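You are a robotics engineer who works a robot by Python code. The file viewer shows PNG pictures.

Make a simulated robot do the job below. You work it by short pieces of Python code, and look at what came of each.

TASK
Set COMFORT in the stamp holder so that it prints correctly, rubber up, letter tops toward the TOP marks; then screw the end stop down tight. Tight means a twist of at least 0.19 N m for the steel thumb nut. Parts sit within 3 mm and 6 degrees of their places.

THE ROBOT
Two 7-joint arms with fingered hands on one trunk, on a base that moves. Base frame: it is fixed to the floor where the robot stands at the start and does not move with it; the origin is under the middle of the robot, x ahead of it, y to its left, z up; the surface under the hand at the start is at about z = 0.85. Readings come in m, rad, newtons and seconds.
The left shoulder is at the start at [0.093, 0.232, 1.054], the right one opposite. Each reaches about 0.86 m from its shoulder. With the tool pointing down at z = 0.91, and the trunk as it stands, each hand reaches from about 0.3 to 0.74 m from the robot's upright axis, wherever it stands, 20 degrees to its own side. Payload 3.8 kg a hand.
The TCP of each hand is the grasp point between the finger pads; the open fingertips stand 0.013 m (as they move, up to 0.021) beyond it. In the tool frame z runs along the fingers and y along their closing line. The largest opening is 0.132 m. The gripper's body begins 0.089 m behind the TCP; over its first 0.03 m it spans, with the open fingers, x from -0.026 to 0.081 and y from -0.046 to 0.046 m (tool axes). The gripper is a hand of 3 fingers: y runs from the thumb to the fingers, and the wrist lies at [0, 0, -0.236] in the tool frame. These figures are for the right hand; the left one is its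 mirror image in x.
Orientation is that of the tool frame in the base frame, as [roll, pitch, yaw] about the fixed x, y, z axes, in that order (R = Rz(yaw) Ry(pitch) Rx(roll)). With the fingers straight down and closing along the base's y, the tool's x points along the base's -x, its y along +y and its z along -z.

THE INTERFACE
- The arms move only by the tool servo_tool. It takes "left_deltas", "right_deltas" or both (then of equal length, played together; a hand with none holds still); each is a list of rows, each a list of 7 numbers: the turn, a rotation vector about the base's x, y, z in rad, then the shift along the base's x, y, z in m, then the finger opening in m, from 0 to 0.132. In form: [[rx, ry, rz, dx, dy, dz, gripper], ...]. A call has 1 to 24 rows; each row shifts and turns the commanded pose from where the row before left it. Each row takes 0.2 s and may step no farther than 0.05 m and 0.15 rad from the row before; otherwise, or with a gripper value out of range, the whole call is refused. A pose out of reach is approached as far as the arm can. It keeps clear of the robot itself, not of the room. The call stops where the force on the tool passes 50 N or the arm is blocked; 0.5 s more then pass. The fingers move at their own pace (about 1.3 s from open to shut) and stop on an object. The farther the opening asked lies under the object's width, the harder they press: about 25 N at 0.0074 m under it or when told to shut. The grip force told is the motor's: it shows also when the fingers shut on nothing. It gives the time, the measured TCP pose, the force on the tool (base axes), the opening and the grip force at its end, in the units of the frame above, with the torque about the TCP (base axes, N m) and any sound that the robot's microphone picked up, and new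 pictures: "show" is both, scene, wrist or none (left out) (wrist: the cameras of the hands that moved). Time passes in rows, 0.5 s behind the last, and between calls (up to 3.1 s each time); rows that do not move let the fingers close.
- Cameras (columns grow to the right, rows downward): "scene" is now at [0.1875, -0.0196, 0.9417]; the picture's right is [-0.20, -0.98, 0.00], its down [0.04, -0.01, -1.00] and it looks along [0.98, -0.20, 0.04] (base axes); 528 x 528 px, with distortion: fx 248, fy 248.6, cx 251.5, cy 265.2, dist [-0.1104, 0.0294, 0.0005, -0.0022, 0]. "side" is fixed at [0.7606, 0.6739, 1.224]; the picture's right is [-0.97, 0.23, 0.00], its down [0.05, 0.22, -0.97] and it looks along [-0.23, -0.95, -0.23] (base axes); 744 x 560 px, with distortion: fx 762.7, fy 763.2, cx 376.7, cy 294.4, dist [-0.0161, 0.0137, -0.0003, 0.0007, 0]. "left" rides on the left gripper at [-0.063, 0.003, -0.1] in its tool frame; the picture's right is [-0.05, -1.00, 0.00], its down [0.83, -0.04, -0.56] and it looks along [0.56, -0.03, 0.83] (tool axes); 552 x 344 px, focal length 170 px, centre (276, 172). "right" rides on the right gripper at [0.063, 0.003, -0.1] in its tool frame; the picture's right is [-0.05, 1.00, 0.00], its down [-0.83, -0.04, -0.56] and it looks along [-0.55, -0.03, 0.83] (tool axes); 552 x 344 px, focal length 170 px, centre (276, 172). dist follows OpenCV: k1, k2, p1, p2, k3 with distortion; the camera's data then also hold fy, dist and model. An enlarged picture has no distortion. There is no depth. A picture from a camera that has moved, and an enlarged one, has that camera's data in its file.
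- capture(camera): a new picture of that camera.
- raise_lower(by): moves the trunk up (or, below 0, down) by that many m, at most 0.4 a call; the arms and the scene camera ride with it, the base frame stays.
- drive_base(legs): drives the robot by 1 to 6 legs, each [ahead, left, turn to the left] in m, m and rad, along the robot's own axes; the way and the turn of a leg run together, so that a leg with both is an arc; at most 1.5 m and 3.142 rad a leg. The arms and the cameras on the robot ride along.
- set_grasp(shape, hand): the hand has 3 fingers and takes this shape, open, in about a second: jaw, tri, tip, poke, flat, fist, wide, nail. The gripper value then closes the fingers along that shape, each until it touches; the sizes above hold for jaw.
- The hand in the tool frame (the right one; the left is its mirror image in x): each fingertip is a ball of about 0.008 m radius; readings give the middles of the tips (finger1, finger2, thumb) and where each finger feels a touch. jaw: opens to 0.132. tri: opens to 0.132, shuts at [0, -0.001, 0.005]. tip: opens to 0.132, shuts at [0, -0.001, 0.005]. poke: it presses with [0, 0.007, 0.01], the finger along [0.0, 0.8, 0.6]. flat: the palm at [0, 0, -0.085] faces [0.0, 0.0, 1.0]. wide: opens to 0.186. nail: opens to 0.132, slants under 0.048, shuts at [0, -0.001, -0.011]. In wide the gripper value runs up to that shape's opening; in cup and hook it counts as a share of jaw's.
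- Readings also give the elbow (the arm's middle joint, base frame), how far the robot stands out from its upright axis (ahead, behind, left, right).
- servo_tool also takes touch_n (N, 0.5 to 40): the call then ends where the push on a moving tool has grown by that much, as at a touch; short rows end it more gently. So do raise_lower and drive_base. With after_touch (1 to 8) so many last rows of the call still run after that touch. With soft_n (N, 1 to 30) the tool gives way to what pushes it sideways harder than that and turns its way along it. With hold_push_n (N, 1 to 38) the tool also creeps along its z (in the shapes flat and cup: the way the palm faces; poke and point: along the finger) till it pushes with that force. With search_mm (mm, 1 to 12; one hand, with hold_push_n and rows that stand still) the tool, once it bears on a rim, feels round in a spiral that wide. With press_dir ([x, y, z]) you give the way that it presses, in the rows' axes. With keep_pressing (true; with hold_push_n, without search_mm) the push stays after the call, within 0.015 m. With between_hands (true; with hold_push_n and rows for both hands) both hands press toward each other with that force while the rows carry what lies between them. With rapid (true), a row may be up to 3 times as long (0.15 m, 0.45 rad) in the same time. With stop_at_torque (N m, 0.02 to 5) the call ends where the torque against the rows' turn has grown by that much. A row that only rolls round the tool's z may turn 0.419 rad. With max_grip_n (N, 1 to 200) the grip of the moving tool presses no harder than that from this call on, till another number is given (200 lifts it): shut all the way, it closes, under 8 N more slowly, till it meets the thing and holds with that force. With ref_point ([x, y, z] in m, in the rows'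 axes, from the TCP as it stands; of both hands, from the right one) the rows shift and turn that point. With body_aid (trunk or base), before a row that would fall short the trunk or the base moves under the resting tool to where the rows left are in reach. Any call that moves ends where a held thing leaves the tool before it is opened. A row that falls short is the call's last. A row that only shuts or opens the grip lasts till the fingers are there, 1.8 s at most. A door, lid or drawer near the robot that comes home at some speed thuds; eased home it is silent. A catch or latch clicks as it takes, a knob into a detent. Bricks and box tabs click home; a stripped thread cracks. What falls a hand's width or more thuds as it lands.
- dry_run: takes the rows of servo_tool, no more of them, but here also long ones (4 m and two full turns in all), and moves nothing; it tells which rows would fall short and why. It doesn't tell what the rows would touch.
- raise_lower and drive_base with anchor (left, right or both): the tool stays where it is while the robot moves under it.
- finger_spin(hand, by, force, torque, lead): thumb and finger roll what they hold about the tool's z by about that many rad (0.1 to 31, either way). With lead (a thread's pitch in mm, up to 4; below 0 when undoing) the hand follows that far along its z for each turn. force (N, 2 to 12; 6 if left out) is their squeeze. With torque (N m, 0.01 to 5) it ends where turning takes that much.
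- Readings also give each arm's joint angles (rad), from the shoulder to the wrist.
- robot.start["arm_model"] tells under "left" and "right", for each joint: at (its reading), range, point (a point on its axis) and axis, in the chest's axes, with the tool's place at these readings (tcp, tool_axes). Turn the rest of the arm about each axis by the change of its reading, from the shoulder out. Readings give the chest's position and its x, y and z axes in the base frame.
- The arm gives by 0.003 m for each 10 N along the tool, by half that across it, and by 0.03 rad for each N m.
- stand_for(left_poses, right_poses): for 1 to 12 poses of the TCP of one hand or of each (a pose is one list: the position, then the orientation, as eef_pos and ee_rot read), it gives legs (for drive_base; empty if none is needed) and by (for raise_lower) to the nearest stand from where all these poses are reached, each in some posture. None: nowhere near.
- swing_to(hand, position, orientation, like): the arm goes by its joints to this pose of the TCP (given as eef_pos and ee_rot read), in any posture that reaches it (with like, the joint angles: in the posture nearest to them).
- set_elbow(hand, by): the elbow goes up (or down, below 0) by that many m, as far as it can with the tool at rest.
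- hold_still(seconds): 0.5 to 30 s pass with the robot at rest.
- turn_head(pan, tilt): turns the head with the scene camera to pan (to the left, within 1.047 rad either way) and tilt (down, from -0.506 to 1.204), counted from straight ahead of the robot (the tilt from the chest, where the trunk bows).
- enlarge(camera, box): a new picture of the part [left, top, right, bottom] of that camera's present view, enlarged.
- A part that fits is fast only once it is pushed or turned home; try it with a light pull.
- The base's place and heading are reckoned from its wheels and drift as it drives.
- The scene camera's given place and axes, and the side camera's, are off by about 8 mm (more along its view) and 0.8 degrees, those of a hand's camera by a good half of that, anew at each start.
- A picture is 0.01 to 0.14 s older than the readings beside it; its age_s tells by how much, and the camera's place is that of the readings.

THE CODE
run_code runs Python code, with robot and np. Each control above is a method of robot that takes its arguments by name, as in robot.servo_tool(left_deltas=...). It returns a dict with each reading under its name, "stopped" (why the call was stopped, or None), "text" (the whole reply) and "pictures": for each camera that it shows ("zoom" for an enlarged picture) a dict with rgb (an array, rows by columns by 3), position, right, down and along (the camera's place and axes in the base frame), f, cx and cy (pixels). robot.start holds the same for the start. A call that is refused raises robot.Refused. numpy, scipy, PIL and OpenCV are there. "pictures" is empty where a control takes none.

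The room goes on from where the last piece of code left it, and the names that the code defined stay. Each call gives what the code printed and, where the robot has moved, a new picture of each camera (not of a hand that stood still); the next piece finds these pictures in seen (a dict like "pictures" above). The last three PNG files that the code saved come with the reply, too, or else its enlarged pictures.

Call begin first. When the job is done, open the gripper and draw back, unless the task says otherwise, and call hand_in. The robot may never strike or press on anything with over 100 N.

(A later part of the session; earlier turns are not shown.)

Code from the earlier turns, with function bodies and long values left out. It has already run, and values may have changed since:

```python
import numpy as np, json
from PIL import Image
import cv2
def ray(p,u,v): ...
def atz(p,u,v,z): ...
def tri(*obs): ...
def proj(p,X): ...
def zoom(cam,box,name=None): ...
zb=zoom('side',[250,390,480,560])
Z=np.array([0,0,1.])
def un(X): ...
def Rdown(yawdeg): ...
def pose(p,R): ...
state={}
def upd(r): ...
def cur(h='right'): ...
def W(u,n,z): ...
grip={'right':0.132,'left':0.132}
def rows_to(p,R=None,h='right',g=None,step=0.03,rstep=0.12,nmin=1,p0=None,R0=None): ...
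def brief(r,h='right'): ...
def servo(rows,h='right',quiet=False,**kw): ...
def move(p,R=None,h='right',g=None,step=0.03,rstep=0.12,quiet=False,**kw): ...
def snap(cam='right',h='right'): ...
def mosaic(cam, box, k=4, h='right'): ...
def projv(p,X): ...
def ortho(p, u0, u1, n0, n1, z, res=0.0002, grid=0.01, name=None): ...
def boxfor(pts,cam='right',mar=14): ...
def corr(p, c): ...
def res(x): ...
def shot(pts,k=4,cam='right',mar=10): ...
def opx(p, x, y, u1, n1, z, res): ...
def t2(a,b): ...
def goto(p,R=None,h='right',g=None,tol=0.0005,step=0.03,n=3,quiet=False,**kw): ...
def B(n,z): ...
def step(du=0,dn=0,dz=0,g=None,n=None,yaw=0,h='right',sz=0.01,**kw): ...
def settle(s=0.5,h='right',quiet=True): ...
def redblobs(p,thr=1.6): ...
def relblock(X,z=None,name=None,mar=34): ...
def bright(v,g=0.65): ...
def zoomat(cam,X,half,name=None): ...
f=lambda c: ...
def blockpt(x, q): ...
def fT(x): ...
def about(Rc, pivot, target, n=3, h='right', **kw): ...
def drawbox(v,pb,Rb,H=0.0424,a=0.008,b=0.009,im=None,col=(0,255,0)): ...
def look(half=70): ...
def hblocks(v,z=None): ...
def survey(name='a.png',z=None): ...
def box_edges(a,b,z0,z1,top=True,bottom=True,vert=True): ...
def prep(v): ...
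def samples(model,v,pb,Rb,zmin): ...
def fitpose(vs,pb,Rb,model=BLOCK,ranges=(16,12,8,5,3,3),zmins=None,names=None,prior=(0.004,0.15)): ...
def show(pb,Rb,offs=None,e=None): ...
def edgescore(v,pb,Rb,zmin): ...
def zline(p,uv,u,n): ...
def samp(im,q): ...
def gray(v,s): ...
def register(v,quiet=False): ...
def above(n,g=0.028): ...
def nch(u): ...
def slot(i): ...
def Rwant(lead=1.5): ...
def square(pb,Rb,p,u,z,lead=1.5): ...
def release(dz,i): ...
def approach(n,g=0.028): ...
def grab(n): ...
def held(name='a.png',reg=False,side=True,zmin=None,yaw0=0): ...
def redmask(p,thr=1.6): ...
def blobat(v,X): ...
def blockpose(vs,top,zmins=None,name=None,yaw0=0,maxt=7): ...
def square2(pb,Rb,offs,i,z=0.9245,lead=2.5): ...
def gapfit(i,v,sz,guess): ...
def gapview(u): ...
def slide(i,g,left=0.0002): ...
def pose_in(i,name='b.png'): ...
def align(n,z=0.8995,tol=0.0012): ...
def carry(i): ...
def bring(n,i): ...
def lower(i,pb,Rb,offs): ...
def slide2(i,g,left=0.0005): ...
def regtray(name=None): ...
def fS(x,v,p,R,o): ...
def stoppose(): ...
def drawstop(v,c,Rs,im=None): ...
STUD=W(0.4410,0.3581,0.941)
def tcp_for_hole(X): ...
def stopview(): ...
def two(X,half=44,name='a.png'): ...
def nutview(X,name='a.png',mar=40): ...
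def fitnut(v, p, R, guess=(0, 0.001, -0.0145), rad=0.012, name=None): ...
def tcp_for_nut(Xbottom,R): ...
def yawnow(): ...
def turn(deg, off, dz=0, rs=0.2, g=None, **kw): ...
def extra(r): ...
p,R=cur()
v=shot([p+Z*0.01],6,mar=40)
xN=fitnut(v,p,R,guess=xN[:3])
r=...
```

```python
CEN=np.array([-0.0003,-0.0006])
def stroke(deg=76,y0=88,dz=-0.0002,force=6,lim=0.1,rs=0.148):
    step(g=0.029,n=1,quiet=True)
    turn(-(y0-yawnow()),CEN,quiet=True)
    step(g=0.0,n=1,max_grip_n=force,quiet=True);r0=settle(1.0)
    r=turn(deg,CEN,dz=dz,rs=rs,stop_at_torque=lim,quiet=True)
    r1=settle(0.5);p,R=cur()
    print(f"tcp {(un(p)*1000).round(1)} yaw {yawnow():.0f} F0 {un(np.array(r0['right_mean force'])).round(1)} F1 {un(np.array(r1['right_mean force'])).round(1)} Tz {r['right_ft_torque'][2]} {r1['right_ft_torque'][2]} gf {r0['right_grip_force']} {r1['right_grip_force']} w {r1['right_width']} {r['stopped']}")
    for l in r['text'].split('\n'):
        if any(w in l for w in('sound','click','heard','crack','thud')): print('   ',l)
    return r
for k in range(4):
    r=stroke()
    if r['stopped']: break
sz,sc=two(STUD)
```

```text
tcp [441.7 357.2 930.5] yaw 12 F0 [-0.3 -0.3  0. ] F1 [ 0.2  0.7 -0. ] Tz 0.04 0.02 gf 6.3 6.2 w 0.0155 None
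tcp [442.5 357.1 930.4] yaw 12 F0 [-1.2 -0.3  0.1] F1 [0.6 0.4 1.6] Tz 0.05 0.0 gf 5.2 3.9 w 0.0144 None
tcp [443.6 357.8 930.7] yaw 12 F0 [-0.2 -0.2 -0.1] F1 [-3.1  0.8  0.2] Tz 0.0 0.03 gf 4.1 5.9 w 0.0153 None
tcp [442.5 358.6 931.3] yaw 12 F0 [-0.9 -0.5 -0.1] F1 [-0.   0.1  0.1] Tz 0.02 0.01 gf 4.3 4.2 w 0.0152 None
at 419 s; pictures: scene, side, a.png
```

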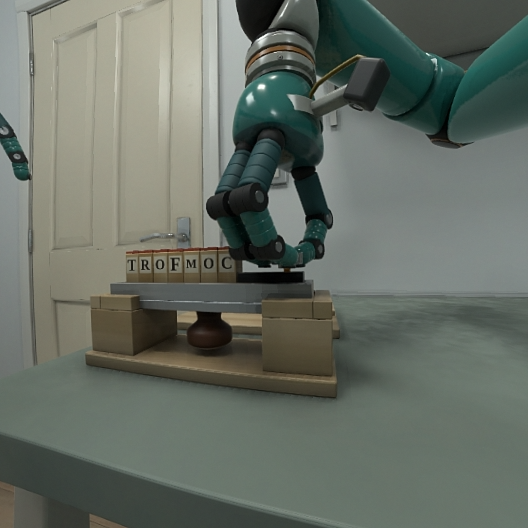

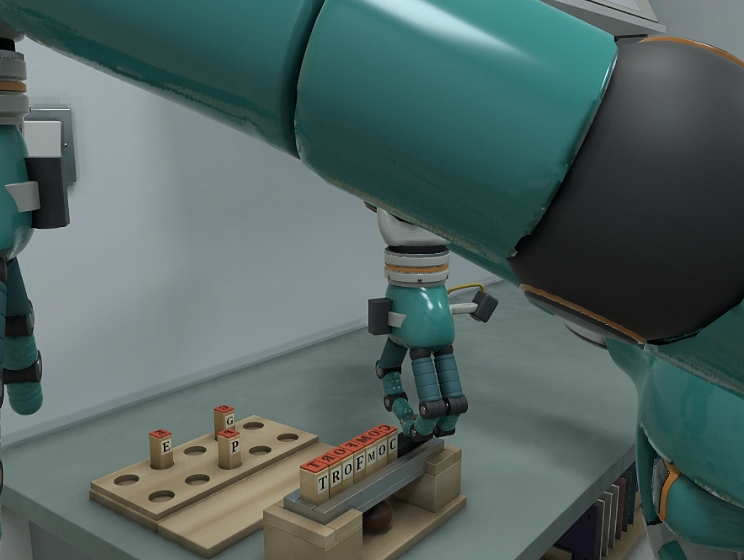

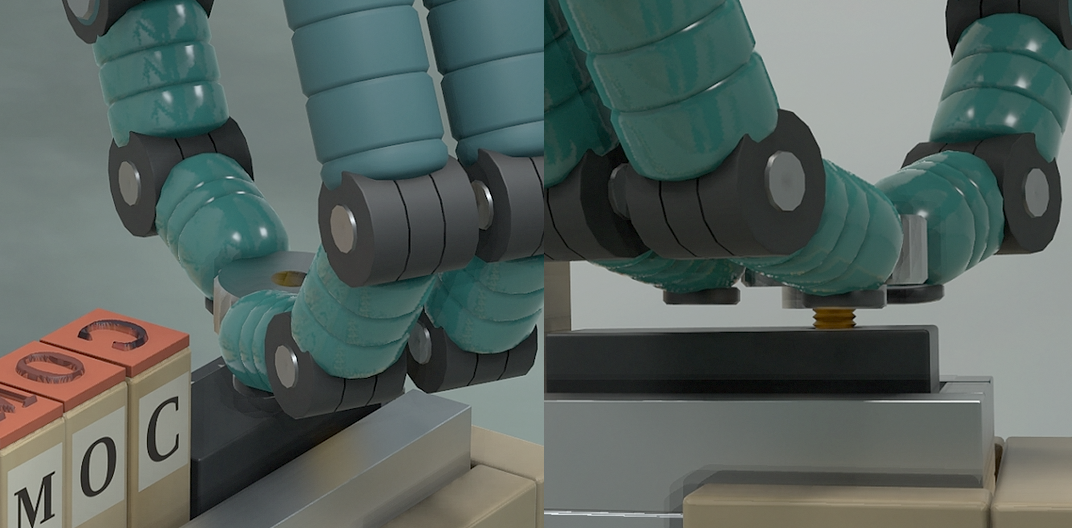

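```python
def shiftcheck(name=None):
    z=zoom('side',[250,390,480,560]);a=cv2.cvtColor(zb['rgb'],cv2.COLOR_RGB2GRAY).astype(np.float32);b=cv2.cvtColor(z['rgb'],cv2.COLOR_RGB2GRAY).astype(np.float32)
    out=[]
    gr=lambda im:cv2.magnitude(cv2.Sobel(cv2.GaussianBlur(im,(0,0),1),cv2.CV_32F,1,0),cv2.Sobel(cv2.GaussianBlur(im,(0,0),1),cv2.CV_32F,0,1))
    a,b=gr(a),gr(b)
    for nm,(x0,y0,x1,y1) in dict(stand_far=(590,330,715,430),stand_near=(225,440,375,540),holder_near=(100,385,250,440)).items():
        m=20;res=cv2.matchTemplate(b[y0-m:y1+m,x0-m:x1+m],a[y0:y1,x0:x1],cv2.TM_CCOEFF_NORMED);j,i=np.unravel_index(res.argmax(),res.shape)
        sp=lambda l,c,r:0.5*(l-r)/(l-2*c+r)
        dx=i-m+(sp(*res[j,i-1:i+2]) if 0<i<res.shape[1]-1 else 0);dy=j-m+(sp(*res[j-1:j+2,i]) if 0<j<res.shape[0]-1 else 0)
        out.append(f'{nm} ({dx*0.29:.2f},{dy*0.29:.2f})mm c={res.max():.2f}')
    print(out)
    if name: Image.fromarray(np.hstack([zb['rgb'],z['rgb']])).save(name)
shiftcheck('a.png')
```

```text
['stand_far (-0.06,-0.06)mm c=0.91', 'stand_near (-0.01,-0.00)mm c=0.99', 'holder_near (-0.04,0.04)mm c=0.94']
at 419 s; pictures: a.png
```

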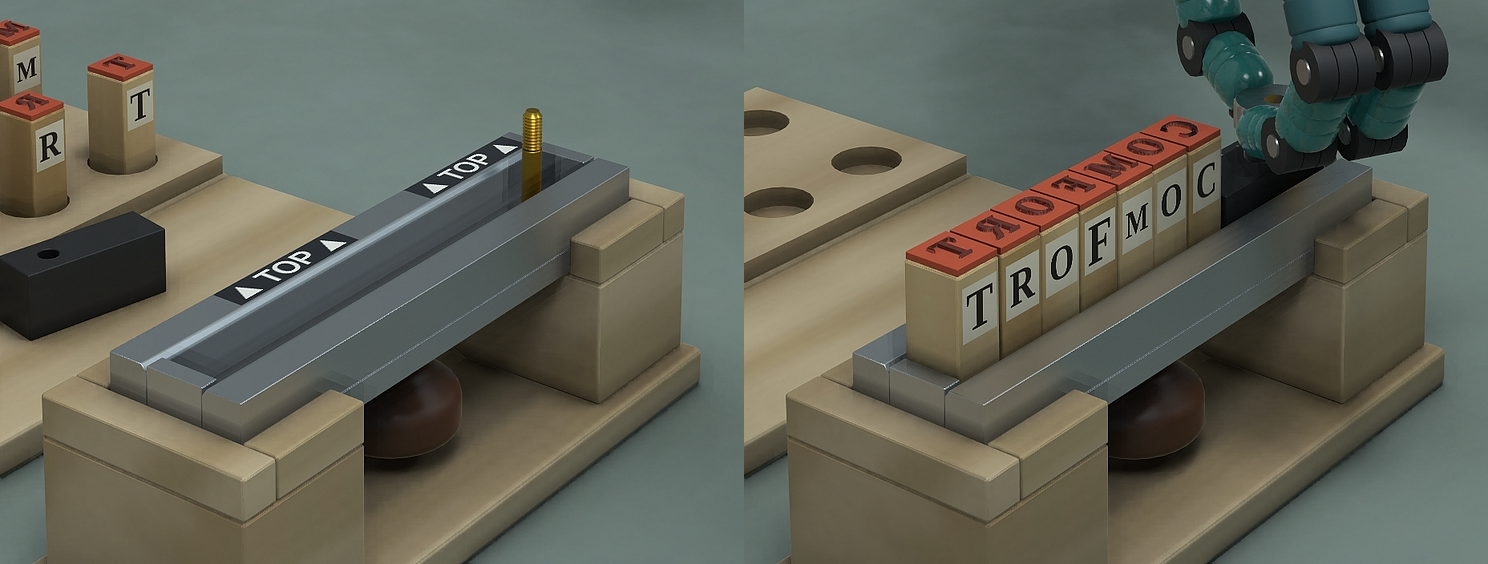

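```python
for k in range(8):
    r=stroke(dz=-0.00022)
    if r['stopped']: break
sz,sc=two(STUD);shiftcheck()
```

```text
tcp [443.9 358.2 931.3] yaw 12 F0 [-0.5 -0.2  0.2] F1 [ 0.6  0.4 -0.2] Tz 0.02 0.04 gf 5.7 5.9 w 0.0162 None
tcp [442.7 357.4 931.4] yaw 12 F0 [-0.2 -0.1 -0.1] F1 [-1.3  1.   0.4] Tz -0.01 0.02 gf 4.4 5.9 w 0.0151 None
tcp [443.2 357.7 931. ] yaw 12 F0 [-1.  -0.6  0. ] F1 [-0.   0.4  0.3] Tz 0.04 0.04 gf 4.5 3.9 w 0.0151 None
tcp [442.9 359.5 930.5] yaw 12 F0 [-0.6 -0.2 -0.3] F1 [-1.3  0.3  0. ] Tz 0.03 0.0 gf 4.2 6.2 w 0.0147 None
tcp [443.6 357.8 932. ] yaw 12 F0 [-0.5 -0.6  0. ] F1 [ 0.4 -0.2 -0.1] Tz 0.04 0.0 gf 4.1 4.0 w 0.0148 None
tcp [442.9 357.  929.9] yaw 12 F0 [-0.6 -0.7  0.1] F1 [ 0.8  2.8 -0. ] Tz 0.04 0.02 gf 3.8 5.8 w 0.0156 None
tcp [443.  358.3 931.2] yaw 12 F0 [ 0.1 -0.2  0.1] F1 [-0.3  0.5 -0.1] Tz 0.0 0.01 gf 5.8 5.5 w 0.0146 None
tcp [442.8 358.5 932.7] yaw 12 F0 [-0.6 -0.4  0.3] F1 [0.2 0.3 0.1] Tz 0.03 -0.01 gf 5.7 6.0 w 0.0149 None
['stand_far (-0.06,-0.06)mm c=0.91', 'stand_near (-0.00,-0.00)mm c=0.99', 'holder_near (-0.21,-0.06)mm c=0.95']
at 485 s; pictures: scene, side, a.png
```

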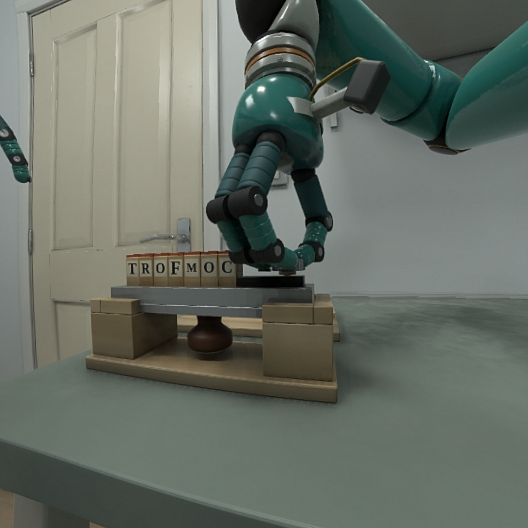

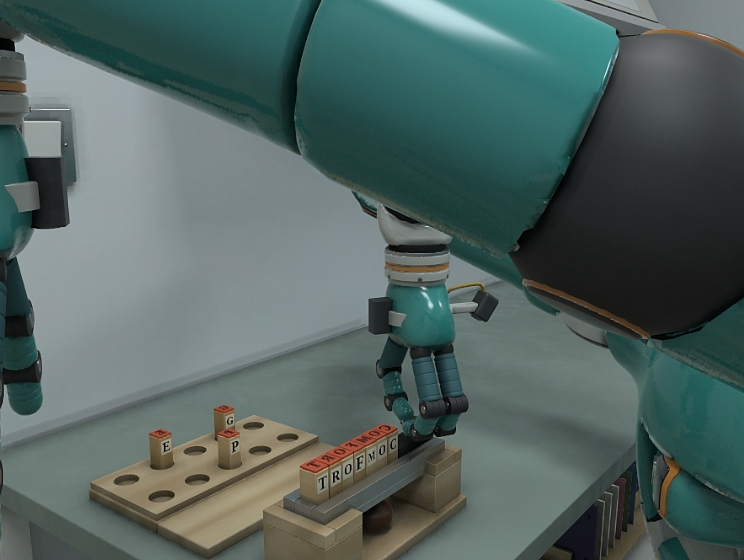

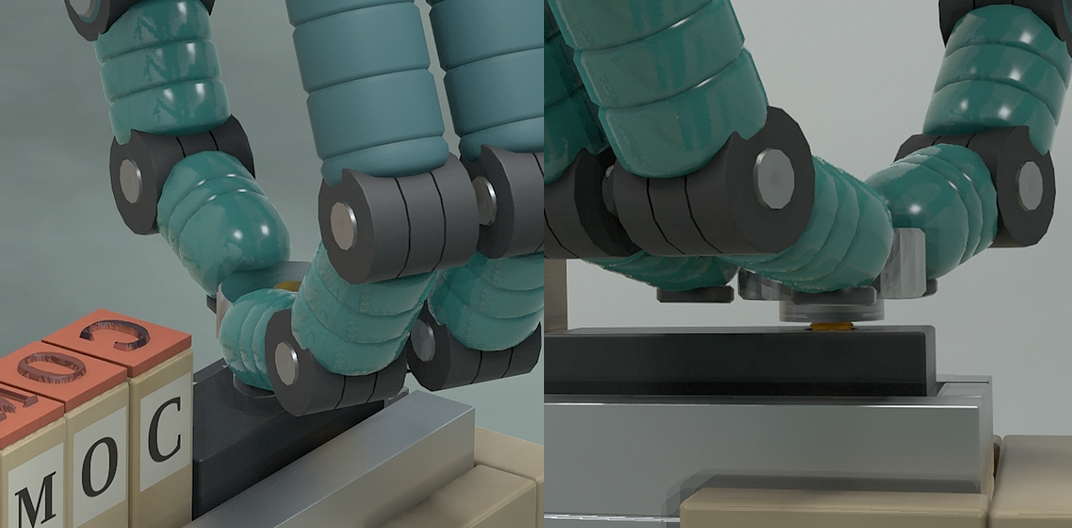

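```python
step(g=0.029,n=1,quiet=True)
turn(-(45-yawnow()),CEN,quiet=True)
p,R=cur();r=step(0,0,0.9275-p[2],sz=0.001,touch_n=2.5);settle(quiet=False)
for k in range(5):
    r=stroke(dz=0,force=8,lim=0.08,rs=0.1)
    if r['stopped'] or abs(r['right_ft_torque'][2])>0.075: break
print(state['right_fingertips'],state.get('right_touch'))
sz,sc=two(STUD);shiftcheck()
```

```text
t=488.7 right un=[0.4434 0.3587 0.9284] dR=[-0.07 -0.14  4.72] F=[0.3 0.5 0.2] T=[-0.013  0.015 -0.04 ] w=0.0286 gf=0.1 stop=None
t=489.2 right un=[0.4434 0.3587 0.9285] dR=[-0.07 -0.14  4.72] F=[-0.1  0.4  0. ] T=[ 0.014 -0.001 -0.01 ] w=0.0286 gf=0.0 stop=None
tcp [443.7 358.6 928.4] yaw 12 F0 [-0.5 -0.3 -0.1] F1 [-0.3  1.  -0.1] Tz 0.03 0.03 gf 5.7 5.0 w 0.0141 None
tcp [442.4 357.  928.4] yaw 32 F0 [-0.3 -0.5  0.5] F1 [ 0.3 -0.1 -0.2] Tz 0.04 0.05 gf 5.1 6.0 w 0.0146 stopped in row 12 (right hand): the torque grew by the amount asked; the commanded pose is now the measured one
[[0.0121, 0.0131, -0.0115], [-0.0115, 0.0143, -0.0104], [0.0003, -0.0199, -0.0123]] [[0.0085, 0.0081, -0.0119], [-0.0161, 0.0098, -0.0032], [-0.0006, -0.0144, -0.0122]]
['stand_far (-0.03,-0.02)mm c=0.91', 'stand_near (-0.00,-0.00)mm c=0.99', 'holder_near (-0.63,-0.18)mm c=0.92']
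at 506 s; pictures: scene, right, side, a.png
```

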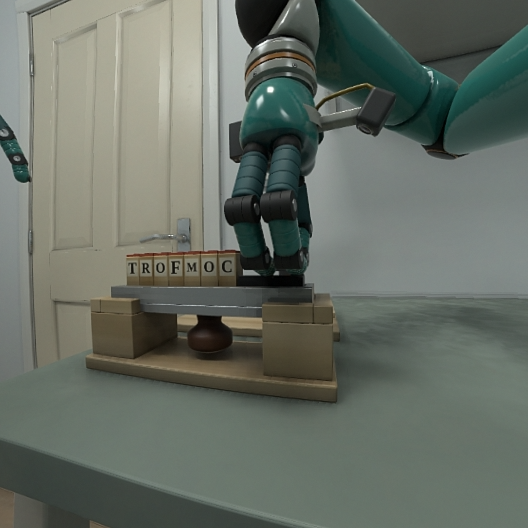

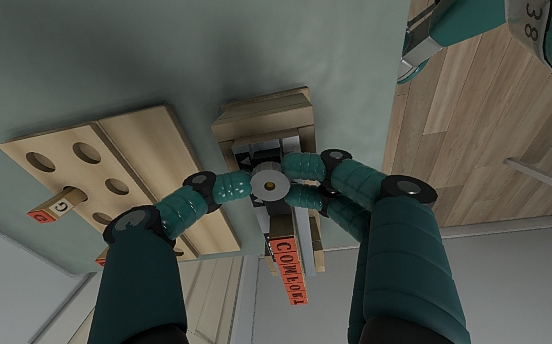

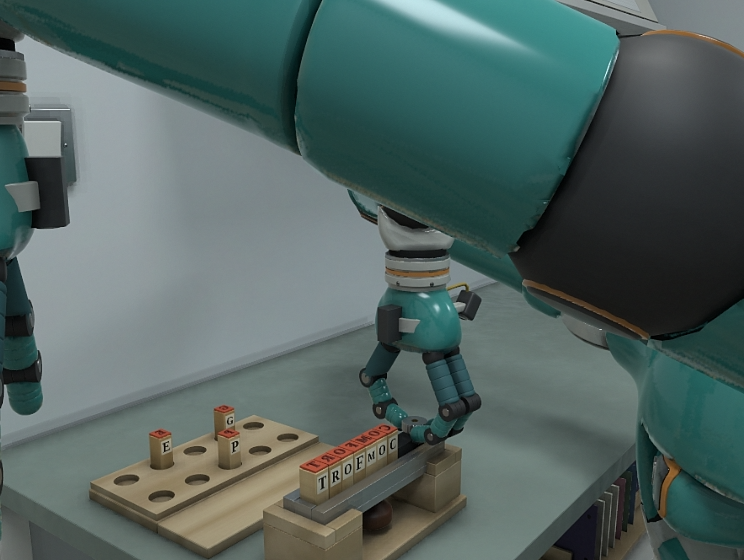

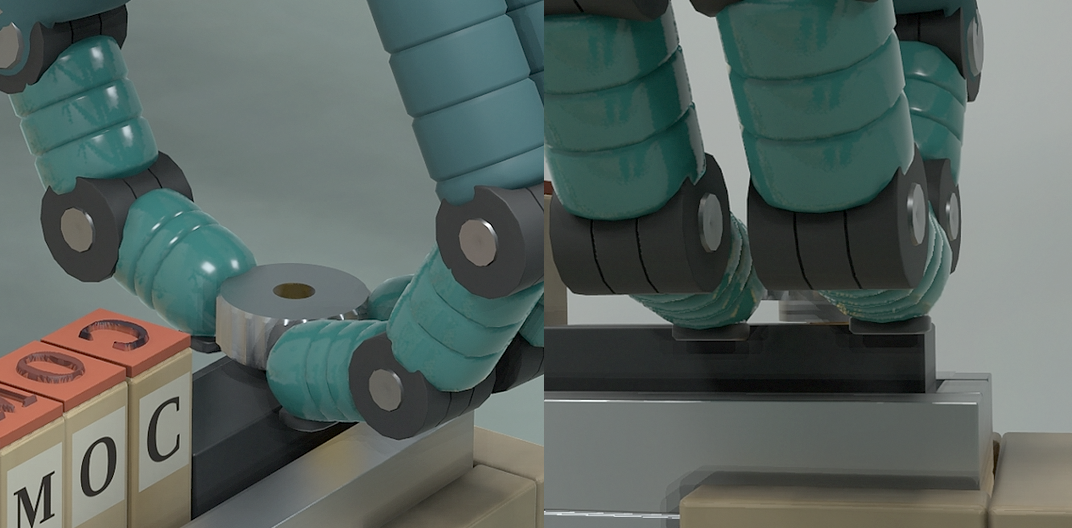

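```python
step(g=0.03,n=1,quiet=True)
step(0,0,0.05,sz=0.008,touch_n=3,quiet=True)
upd(robot.set_grasp(shape='tip',hand='right'));step(g=0.03,n=2,quiet=True)
sz,sc=two(STUD-Z*0.005)
move(W(0.4425,0.358,0.965),Rdown(50),quiet=True);settle(quiet=False)
p,R=cur();X=W(0.441,0.358,0.9415)
v=shot([X],6,mar=36);x=fitnut(v,p,R,guess=R.inv().apply(X-p),name='b.png');print(un(p+R.apply(x[:3]))*1000)
```

```text
t=515.0 right un=[0.4426 0.3576 0.9642] dR=[0.07 0.31 9.71] F=[-0.9  0.   0.3] T=[ 0.    0.   -0.01] w=0.0297 gf=0.0 stop=None
nut top in tool [ 0.49 -0.55 23.1 ] tilt [0.2 0.5] 0.36
[442.073  358.1716 941.0977]
at 515 s; pictures: scene, right, side, a.png, b.png
```

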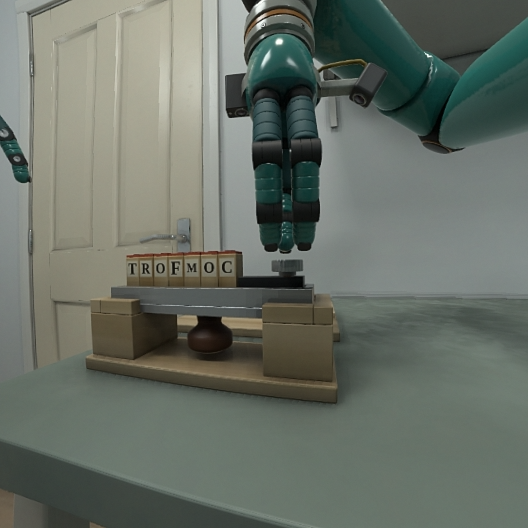

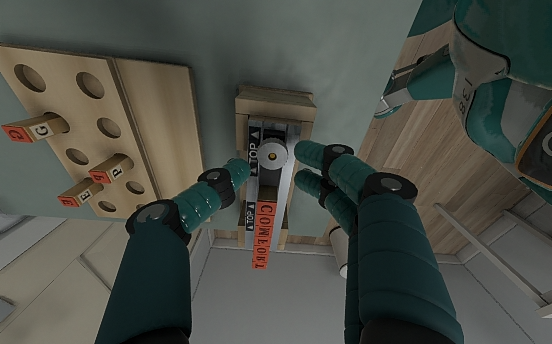

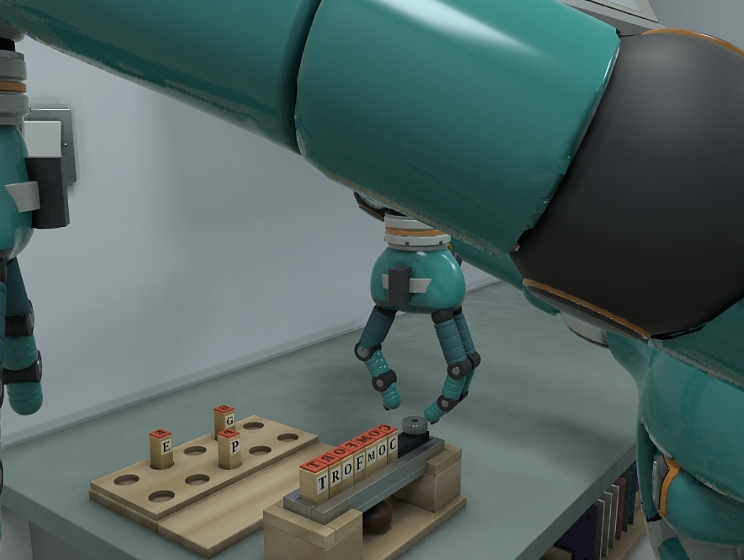

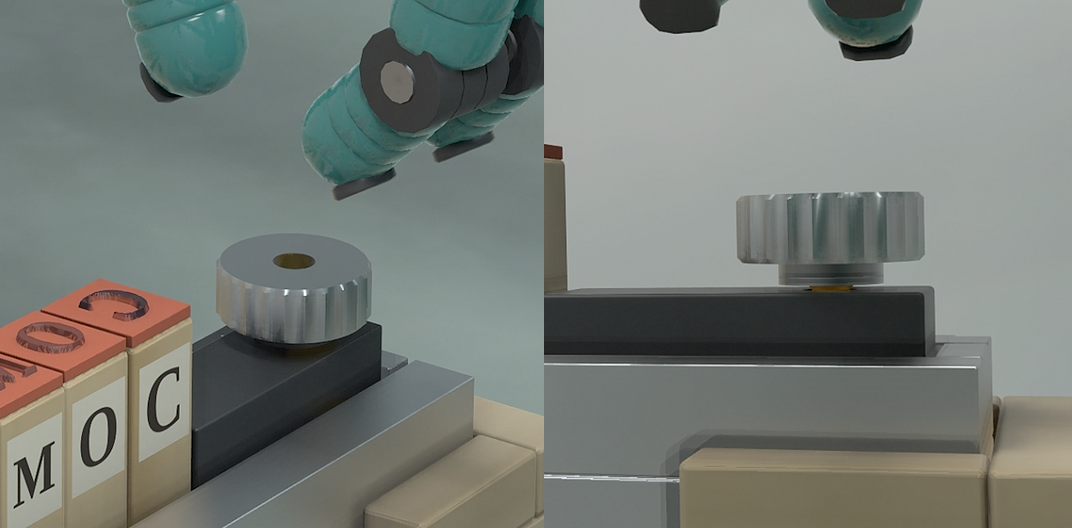

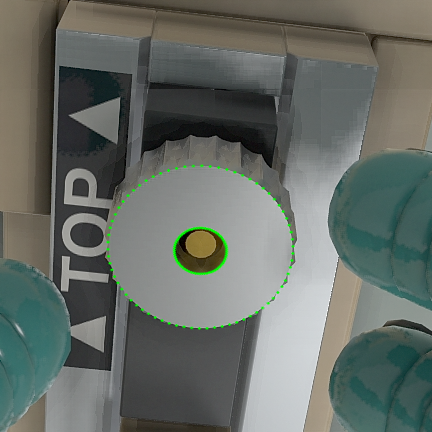

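```python
step(g=0.032,n=1,quiet=True)
r=step(-0.0003,0.0003,-0.0212,sz=0.003,touch_n=3);settle(quiet=False)
def nutrel(name=None):
    p,R=cur();X=W(0.4415,0.358,0.941);v=shot([X],6,mar=40);return fitnut(v,p,R,guess=R.inv().apply(X-p),name=name)
x=nutrel('b.png')
if not r['stopped']:
    for k in range(5):
        r=stroke(deg=60,y0=88,dz=0,force=8,lim=0.08,rs=0.1);print('  ',state.get('right_touch'))
        if r['stopped'] or abs(r['right_ft_torque'][2])>0.075: break
sz,sc=two(STUD-Z*0.005);shiftcheck()
```

```text
t=517.5 right un=[0.4408 0.3588 0.9422] dR=[-0.1   0.31  9.71] F=[ 0.6 -1.2 -0.1] T=[-0.022 -0.005  0.   ] w=0.0314 gf=0.1 stop=None
t=518.0 right un=[0.4408 0.3586 0.9422] dR=[-0.1   0.31  9.71] F=[-0.1  0.   0.6] T=[-0.033  0.024  0.05 ] w=0.0314 gf=0.1 stop=None
nut top in tool [-1.98  0.02  1.4 ] tilt [ 0.6 -0.3] 0.27
tcp [439.9 360.  943.4] yaw 58 F0 [ 0.7  0.4 -0.1] F1 [-1.6  0.6  0. ] Tz 0.02 0.05 gf 7.9 8.0 w 0.0156 stopped in row 7 (right hand): the torque grew by the amount asked; the commanded pose is now the measured one
   [[0.0066, 0.0124, 0.0137], [-0.0096, 0.0097, 0.0053], [-0.0007, -0.0123, 0.0043]]
['stand_far (-0.05,-0.05)mm c=0.94', 'stand_near (-0.00,-0.00)mm c=0.99', 'holder_near (-0.65,-0.19)mm c=0.93']
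at 524 s; pictures: scene, right, side, b.png, a.png
```

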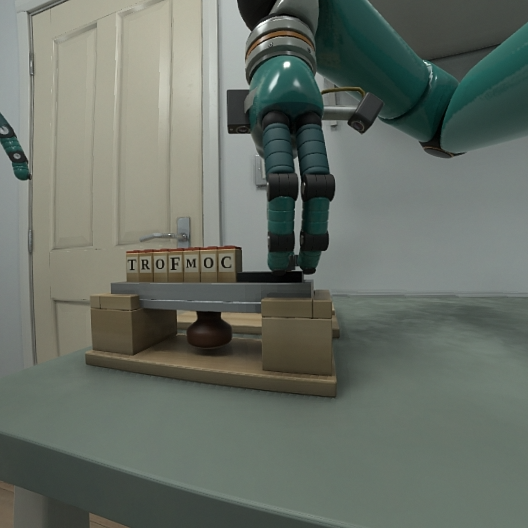

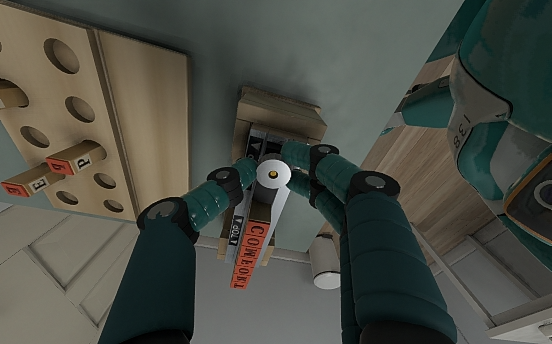

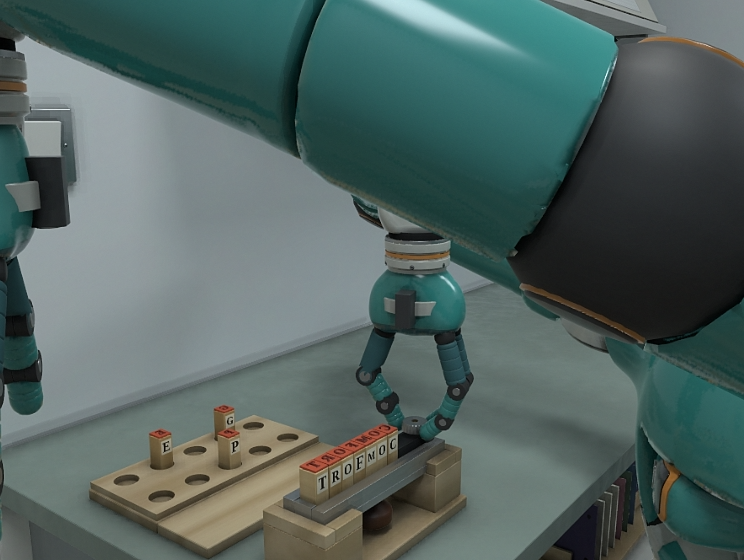

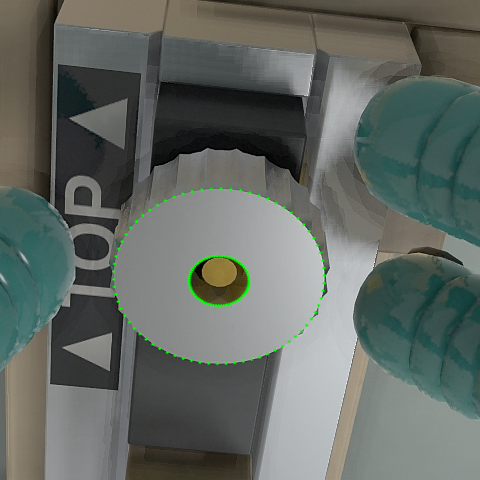

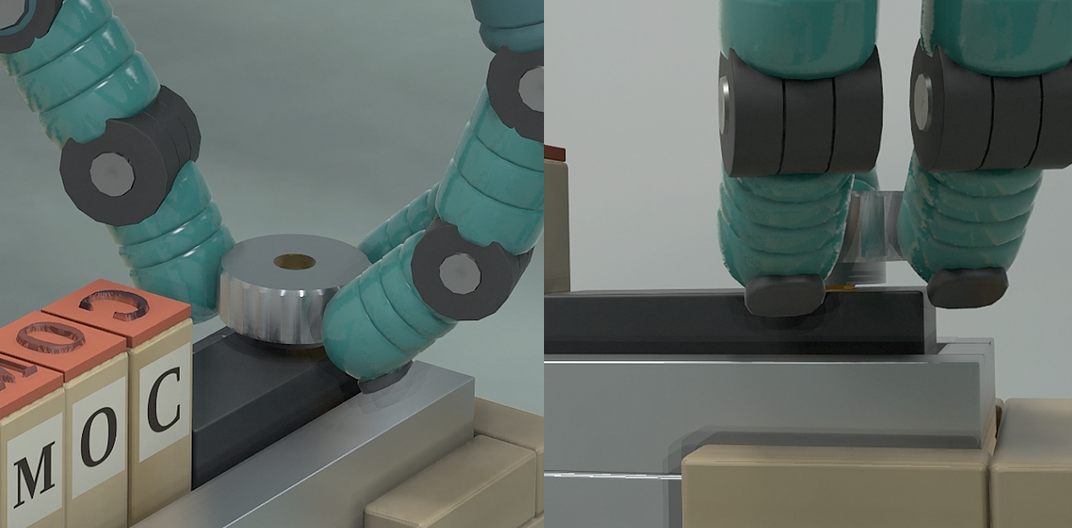

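```python
def center(zt,tol=0.0008):
    for i in range(4):
        x=nutrel();p,R=cur();e=R.apply(x[:3]-np.array([0,0.0005,zt]))
        if np.linalg.norm(e[:2])<tol and abs(e[2])<0.0006: return x
        servo([[0,0,0,*map(float,0.6*e),grip['right']]],quiet=True,touch_n=3);settle()
    return nutrel()
step(g=0.031,n=1,quiet=True);step(0,0,0.0015,quiet=True);turn(-(88-yawnow()),CEN,quiet=True);settle()
x=center(0.0036)
CEN=np.array([0,0.0005])
for k in range(5):
    r=stroke(deg=66,y0=88,dz=0,force=8,lim=0.08,rs=0.1);print('  ',state.get('right_touch'))
    if r['stopped'] or abs(r['right_ft_torque'][2])>0.075: break
sz,sc=two(STUD-Z*0.005);shiftcheck()
```

```text
nut top in tool [-1.64  0.27  2.89] tilt [ 0.1 -0.4] 0.09
nut top in tool [-1.14 -0.32  5.29] tilt [ 6.4 -5. ] 0.9
nut top in tool [-1.75 -0.12  3.07] tilt [-0.1 -0.4] 0.14
nut top in tool [2.63 0.2  2.42] tilt [  3.8 -23.5] 0.97
nut top in tool [-1.25 -0.66  3.87] tilt [ 0.1 -0.4] 0.12
tcp [442.2 359.2 943.9] yaw 22 F0 [ 0.2  0.1 -0.2] F1 [-0.9 -0.6 -0.2] Tz 0.06 0.04 gf 5.9 8.5 w 0.0159 None
   [[0.0076, 0.0095, 0.0053], [-0.0121, 0.0129, 0.01], [0.0006, -0.0118, 0.0034]]
tcp [440.5 360.5 943.7] yaw 63 F0 [0.6 0.1 0.2] F1 [ 0.8  0.2 -0.3] Tz 0.03 -0.01 gf 7.8 5.9 w 0.0153 stopped in row 6 (right hand): the torque grew by the amount asked; the commanded pose is now the measured one
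   [[0.007, 0.0123, 0.0106], [-0.008, 0.0114, 0.0061], [-0.0011, -0.0114, 0.0039]]
['stand_far (-0.06,-0.06)mm c=0.94', 'stand_near (-0.01,-0.00)mm c=0.99', 'holder_near (-0.63,-0.22)mm c=0.95']
at 545 s; pictures: scene, right, side, a.png
```

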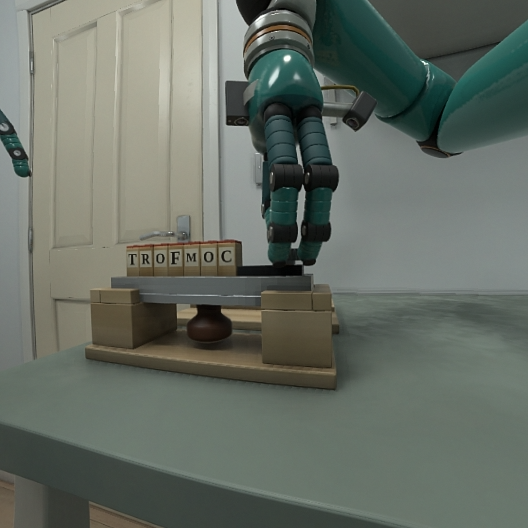

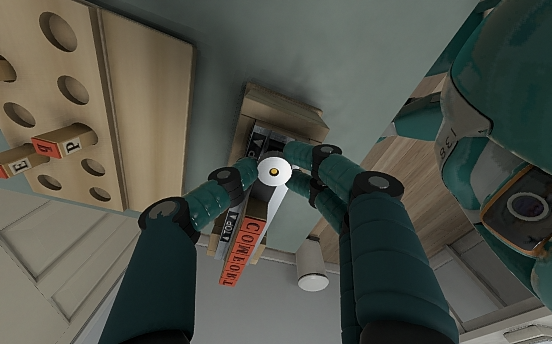

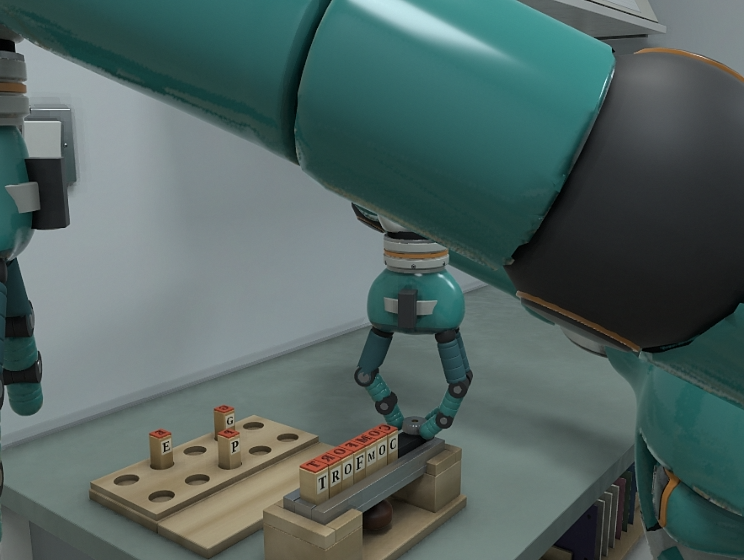

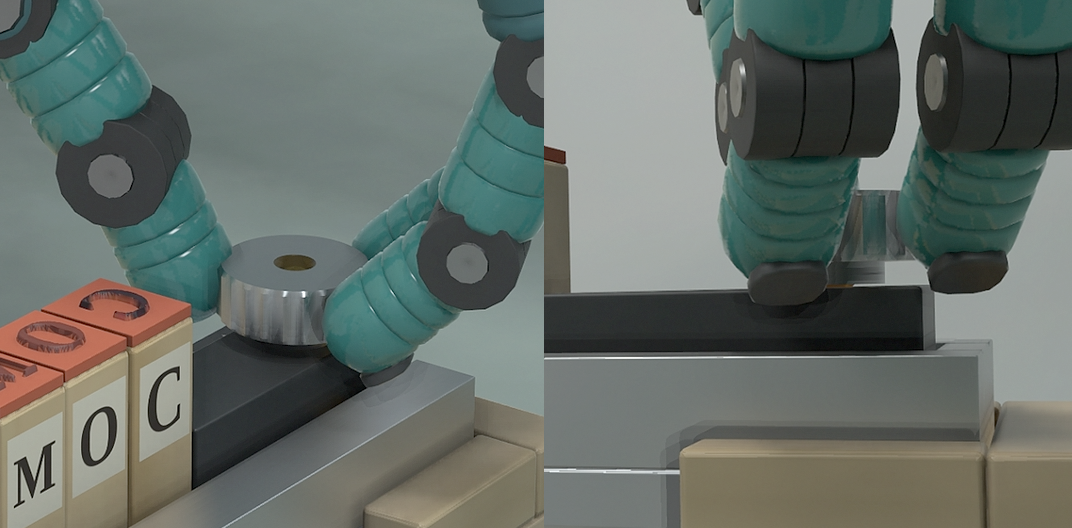

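```python
step(g=0.031,n=1,quiet=True);turn(-(52-yawnow()),CEN,quiet=True);step(0.0005,-0.0008,-0.001,quiet=True);settle()
x=center(0.0015)
for k in range(8):
    r=stroke(deg=18,y0=52,dz=0,force=8,lim=0.08,rs=0.06);print('  ',state.get('right_touch'))
    if r['stopped'] or abs(r['right_ft_torque'][2])>0.075: break
sz,sc=two(STUD-Z*0.005);shiftcheck()
```

```text
nut top in tool [-1.54  0.72  1.73] tilt [ 0.4 -0.8] 0.27
nut top in tool [-1.47 -1.75  2.25] tilt [ 0.6 -0.7] 0.28
nut top in tool [2.54 1.09 1.43] tilt [ 0.7 -0.7] 0.2
nut top in tool [0.11 0.89 0.17] tilt [ 0.7 -0.7] 0.19
nut top in tool [0.12 0.9  0.18] tilt [ 0.6 -0.6] 0.19
tcp [442.3 359.8 943.5] yaw 34 F0 [ 0.1  0.6 -0. ] F1 [ 0.3  0.9 -0.4] Tz 0.02 -0.01 gf 5.6 6.3 w 0.0178 None
   [[0.0081, 0.01, 0.0047], [-0.007, 0.0103, 0.0045], [0.0001, -0.0111, 0.0042]]
tcp [440.5 359.3 943.8] yaw 34 F0 [-0.7  0.9  0. ] F1 [-0.6  0.3 -0. ] Tz -0.01 0.04 gf 7.5 8.4 w 0.016 None
   [[0.0067, 0.0106, 0.0049], [-0.0087, 0.0117, 0.0057], [-0.0007, -0.0111, 0.0035]]
tcp [442.6 360.5 942.7] yaw 34 F0 [ 0.2  0.4 -0.2] F1 [-0.1  0.7 -0. ] Tz 0.02 0.0 gf 7.6 8.3 w 0.0163 None
   [[0.0079, 0.0111, 0.0048], [-0.0077, 0.0114, 0.0045], [0.0005, -0.0106, 0.0039]]
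tcp [442.1 360.2 942.4] yaw 34 F0 [-0.6  0.2  0.1] F1 [-2.6  1.3  0.4] Tz 0.01 0.03 gf 8.1 7.8 w 0.0163 None
   [[0.0074, 0.0112, 0.0054], [-0.008, 0.0103, 0.0051], [-0.0006, -0.0102, 0.0041]]
tcp [441.5 359.  941.5] yaw 34 F0 [0.7 1.7 0. ] F1 [-1.4  2.2  0.2] Tz 0.01 0.0 gf 7.7 7.7 w 0.0161 None
   [[0.008, 0.0104, 0.005], [-0.0076, 0.0107, 0.005], [0.0011, -0.0107, 0.0045]]
tcp [441.  359.7 942.7] yaw 34 F0 [-0.1  2.4  0.1] F1 [-2.3  2.5  0.1] Tz 0.04 0.01 gf 7.7 8.2 w 0.0168 None
   [[0.0072, 0.0117, 0.0057], [-0.0075, 0.0107, 0.0042], [0.0004, -0.0109, 0.0037]]
tcp [442.  359.9 943. ] yaw 34 F0 [0.7 1.7 0.1] F1 [-0.5  0.3  0.3] Tz 0.03 0.02 gf 8.0 8.4 w 0.0156 None
   [[0.008, 0.0099, 0.005], [-0.0078, 0.0108, 0.0053], [0.0008, -0.0106, 0.0044]]
tcp [441.5 359.4 943.8] yaw 34 F0 [-0.2  1.2  0.2] F1 [-0.5  0.6 -0.2] Tz 0.03 0.02 gf 8.0 5.2 w 0.0143 None
   [[0.0071, 0.0113, 0.0064], [-0.0079, 0.0116, 0.0054], [-0.0017, -0.0107, 0.0047]]
['stand_far (-0.05,-0.06)mm c=0.94', 'stand_near (-0.01,-0.00)mm c=0.99', 'holder_near (-0.62,-0.18)mm c=0.92']
at 603 s; pictures: scene, right, side, a.png
```

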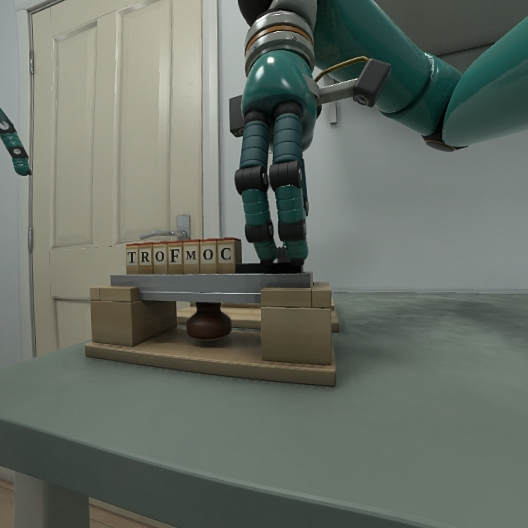

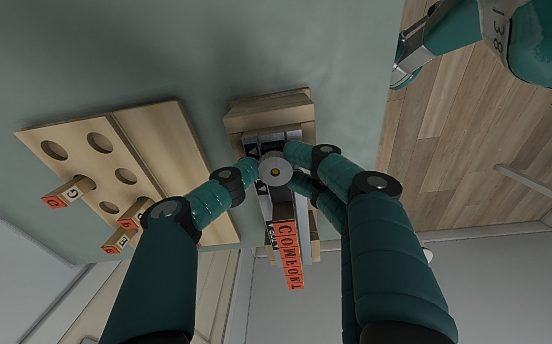

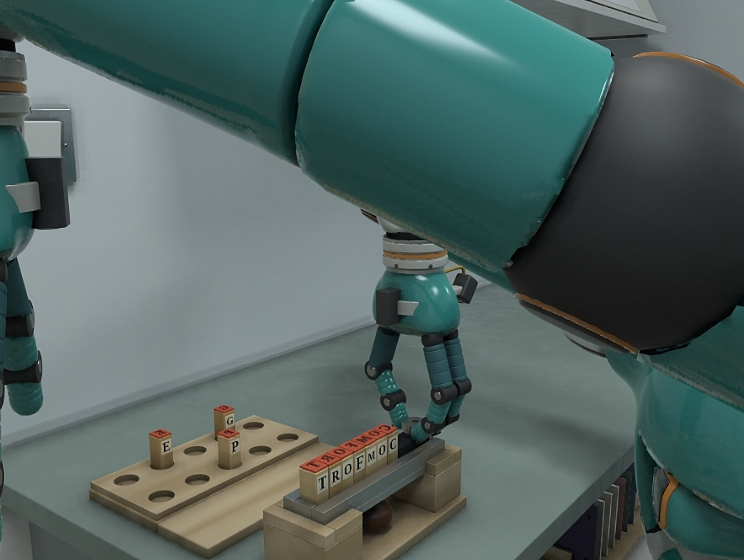

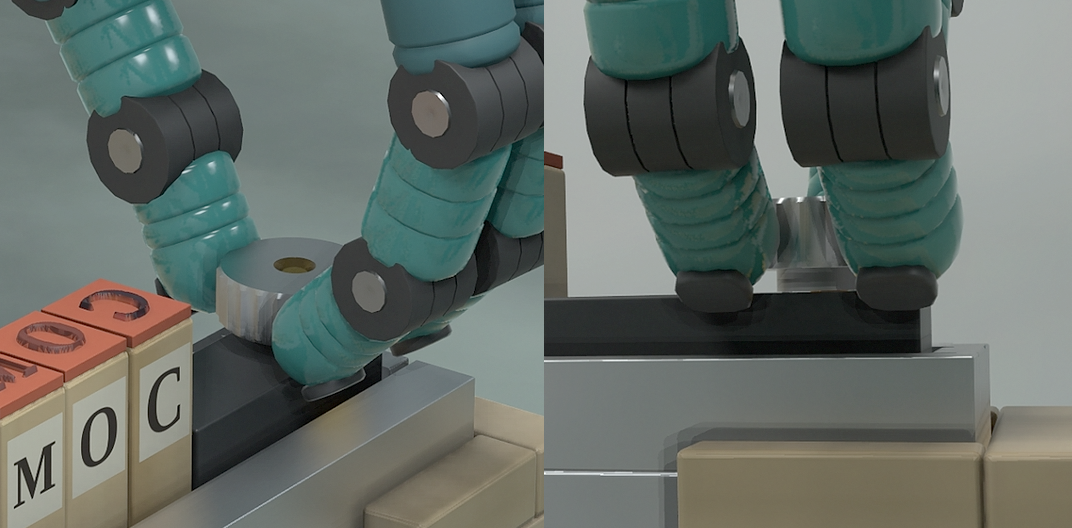

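```python
step(g=0.029,n=1,quiet=True);step(0,0.0005,0,quiet=True)
for k in range(8):
    r=stroke(deg=18,y0=52,dz=0,force=12,lim=0.1,rs=0.05);print('  ',state.get('right_touch'))
    if r['stopped'] or abs(r['right_ft_torque'][2])>0.085: break
sz,sc=two(STUD-Z*0.005);shiftcheck();print(state['chest position'])
```

```text
tcp [441.1 360.5 943.1] yaw 34 F0 [0.5 2.  0.1] F1 [-3.1  1.2 -0.1] Tz 0.01 0.05 gf 12.1 12.0 w 0.0134 None
   [[0.0082, 0.0102, 0.0051], [-0.0097, 0.0115, 0.0047], [0.0002, -0.0099, 0.005]]
tcp [441.7 360.4 943.4] yaw 34 F0 [ 0.   0.3 -0.2] F1 [-0.4 -0.5  0.3] Tz 0.02 0.01 gf 8.2 8.4 w 0.0158 None
   [[0.0071, 0.011, 0.0054], [-0.008, 0.0112, 0.0053], [-0.0013, -0.01, 0.0043]]
tcp [441.3 359.8 943.2] yaw 34 F0 [ 0.1 -0.2  0.4] F1 [-0.3 -0.  -0.1] Tz 0.0 0.03 gf 12.0 11.7 w 0.0177 None
   [[0.0078, 0.0094, 0.0053], [-0.0095, 0.0096, 0.0052], [-0.0002, -0.0102, 0.0032]]
tcp [442.1 360.7 943.1] yaw 34 F0 [0.7 1.1 0.2] F1 [-0.5  0.4  0.2] Tz 0.04 0.03 gf 8.4 8.5 w 0.0163 None
   [[0.0071, 0.0105, 0.0053], [-0.0077, 0.011, 0.0046], [-0.001, -0.0109, 0.0041]]
tcp [441.  359.8 943.7] yaw 34 F0 [0.7 1.  0.3] F1 [-0.6  0.6  0.1] Tz 0.0 0.0 gf 8.4 12.6 w 0.0158 None
   [[0.0082, 0.0093, 0.005], [-0.0094, 0.0111, 0.0052], [0.0009, -0.0111, 0.0039]]
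tcp [441.  360.4 943.6] yaw 34 F0 [0.2 1.3 0.1] F1 [-2.8  1.4  0.1] Tz 0.04 0.03 gf 9.3 11.8 w 0.0141 None
   [[0.0066, 0.0111, 0.0051], [-0.0077, 0.0114, 0.0057], [-0.001, -0.0098, 0.0042]]
tcp [442.8 358.9 942.9] yaw 34 F0 [-0.1  0.3 -0.1] F1 [-0.1 -0.1  0.1] Tz 0.07 0.06 gf 8.2 11.8 w 0.0174 None
   [[0.0078, 0.0101, 0.0047], [-0.0081, 0.0107, 0.005], [0.0013, -0.0107, 0.0038]]
tcp [441.3 358.7 943.2] yaw 34 F0 [-0.   1.   0.1] F1 [-1.   0.5 -0.3] Tz 0.09 0.05 gf 12.2 12.3 w 0.0173 None
   [[0.0078, 0.0111, 0.0051], [-0.0084, 0.0108, 0.0044], [0.0002, -0.0113, 0.004]]
['stand_far (-0.05,-0.05)mm c=0.94', 'stand_near (-0.01,-0.00)mm c=0.99', 'holder_near (-0.66,-0.21)mm c=0.93']
[0.2901, 0.2025, 1.034]
at 658 s; pictures: scene, side, a.png
```

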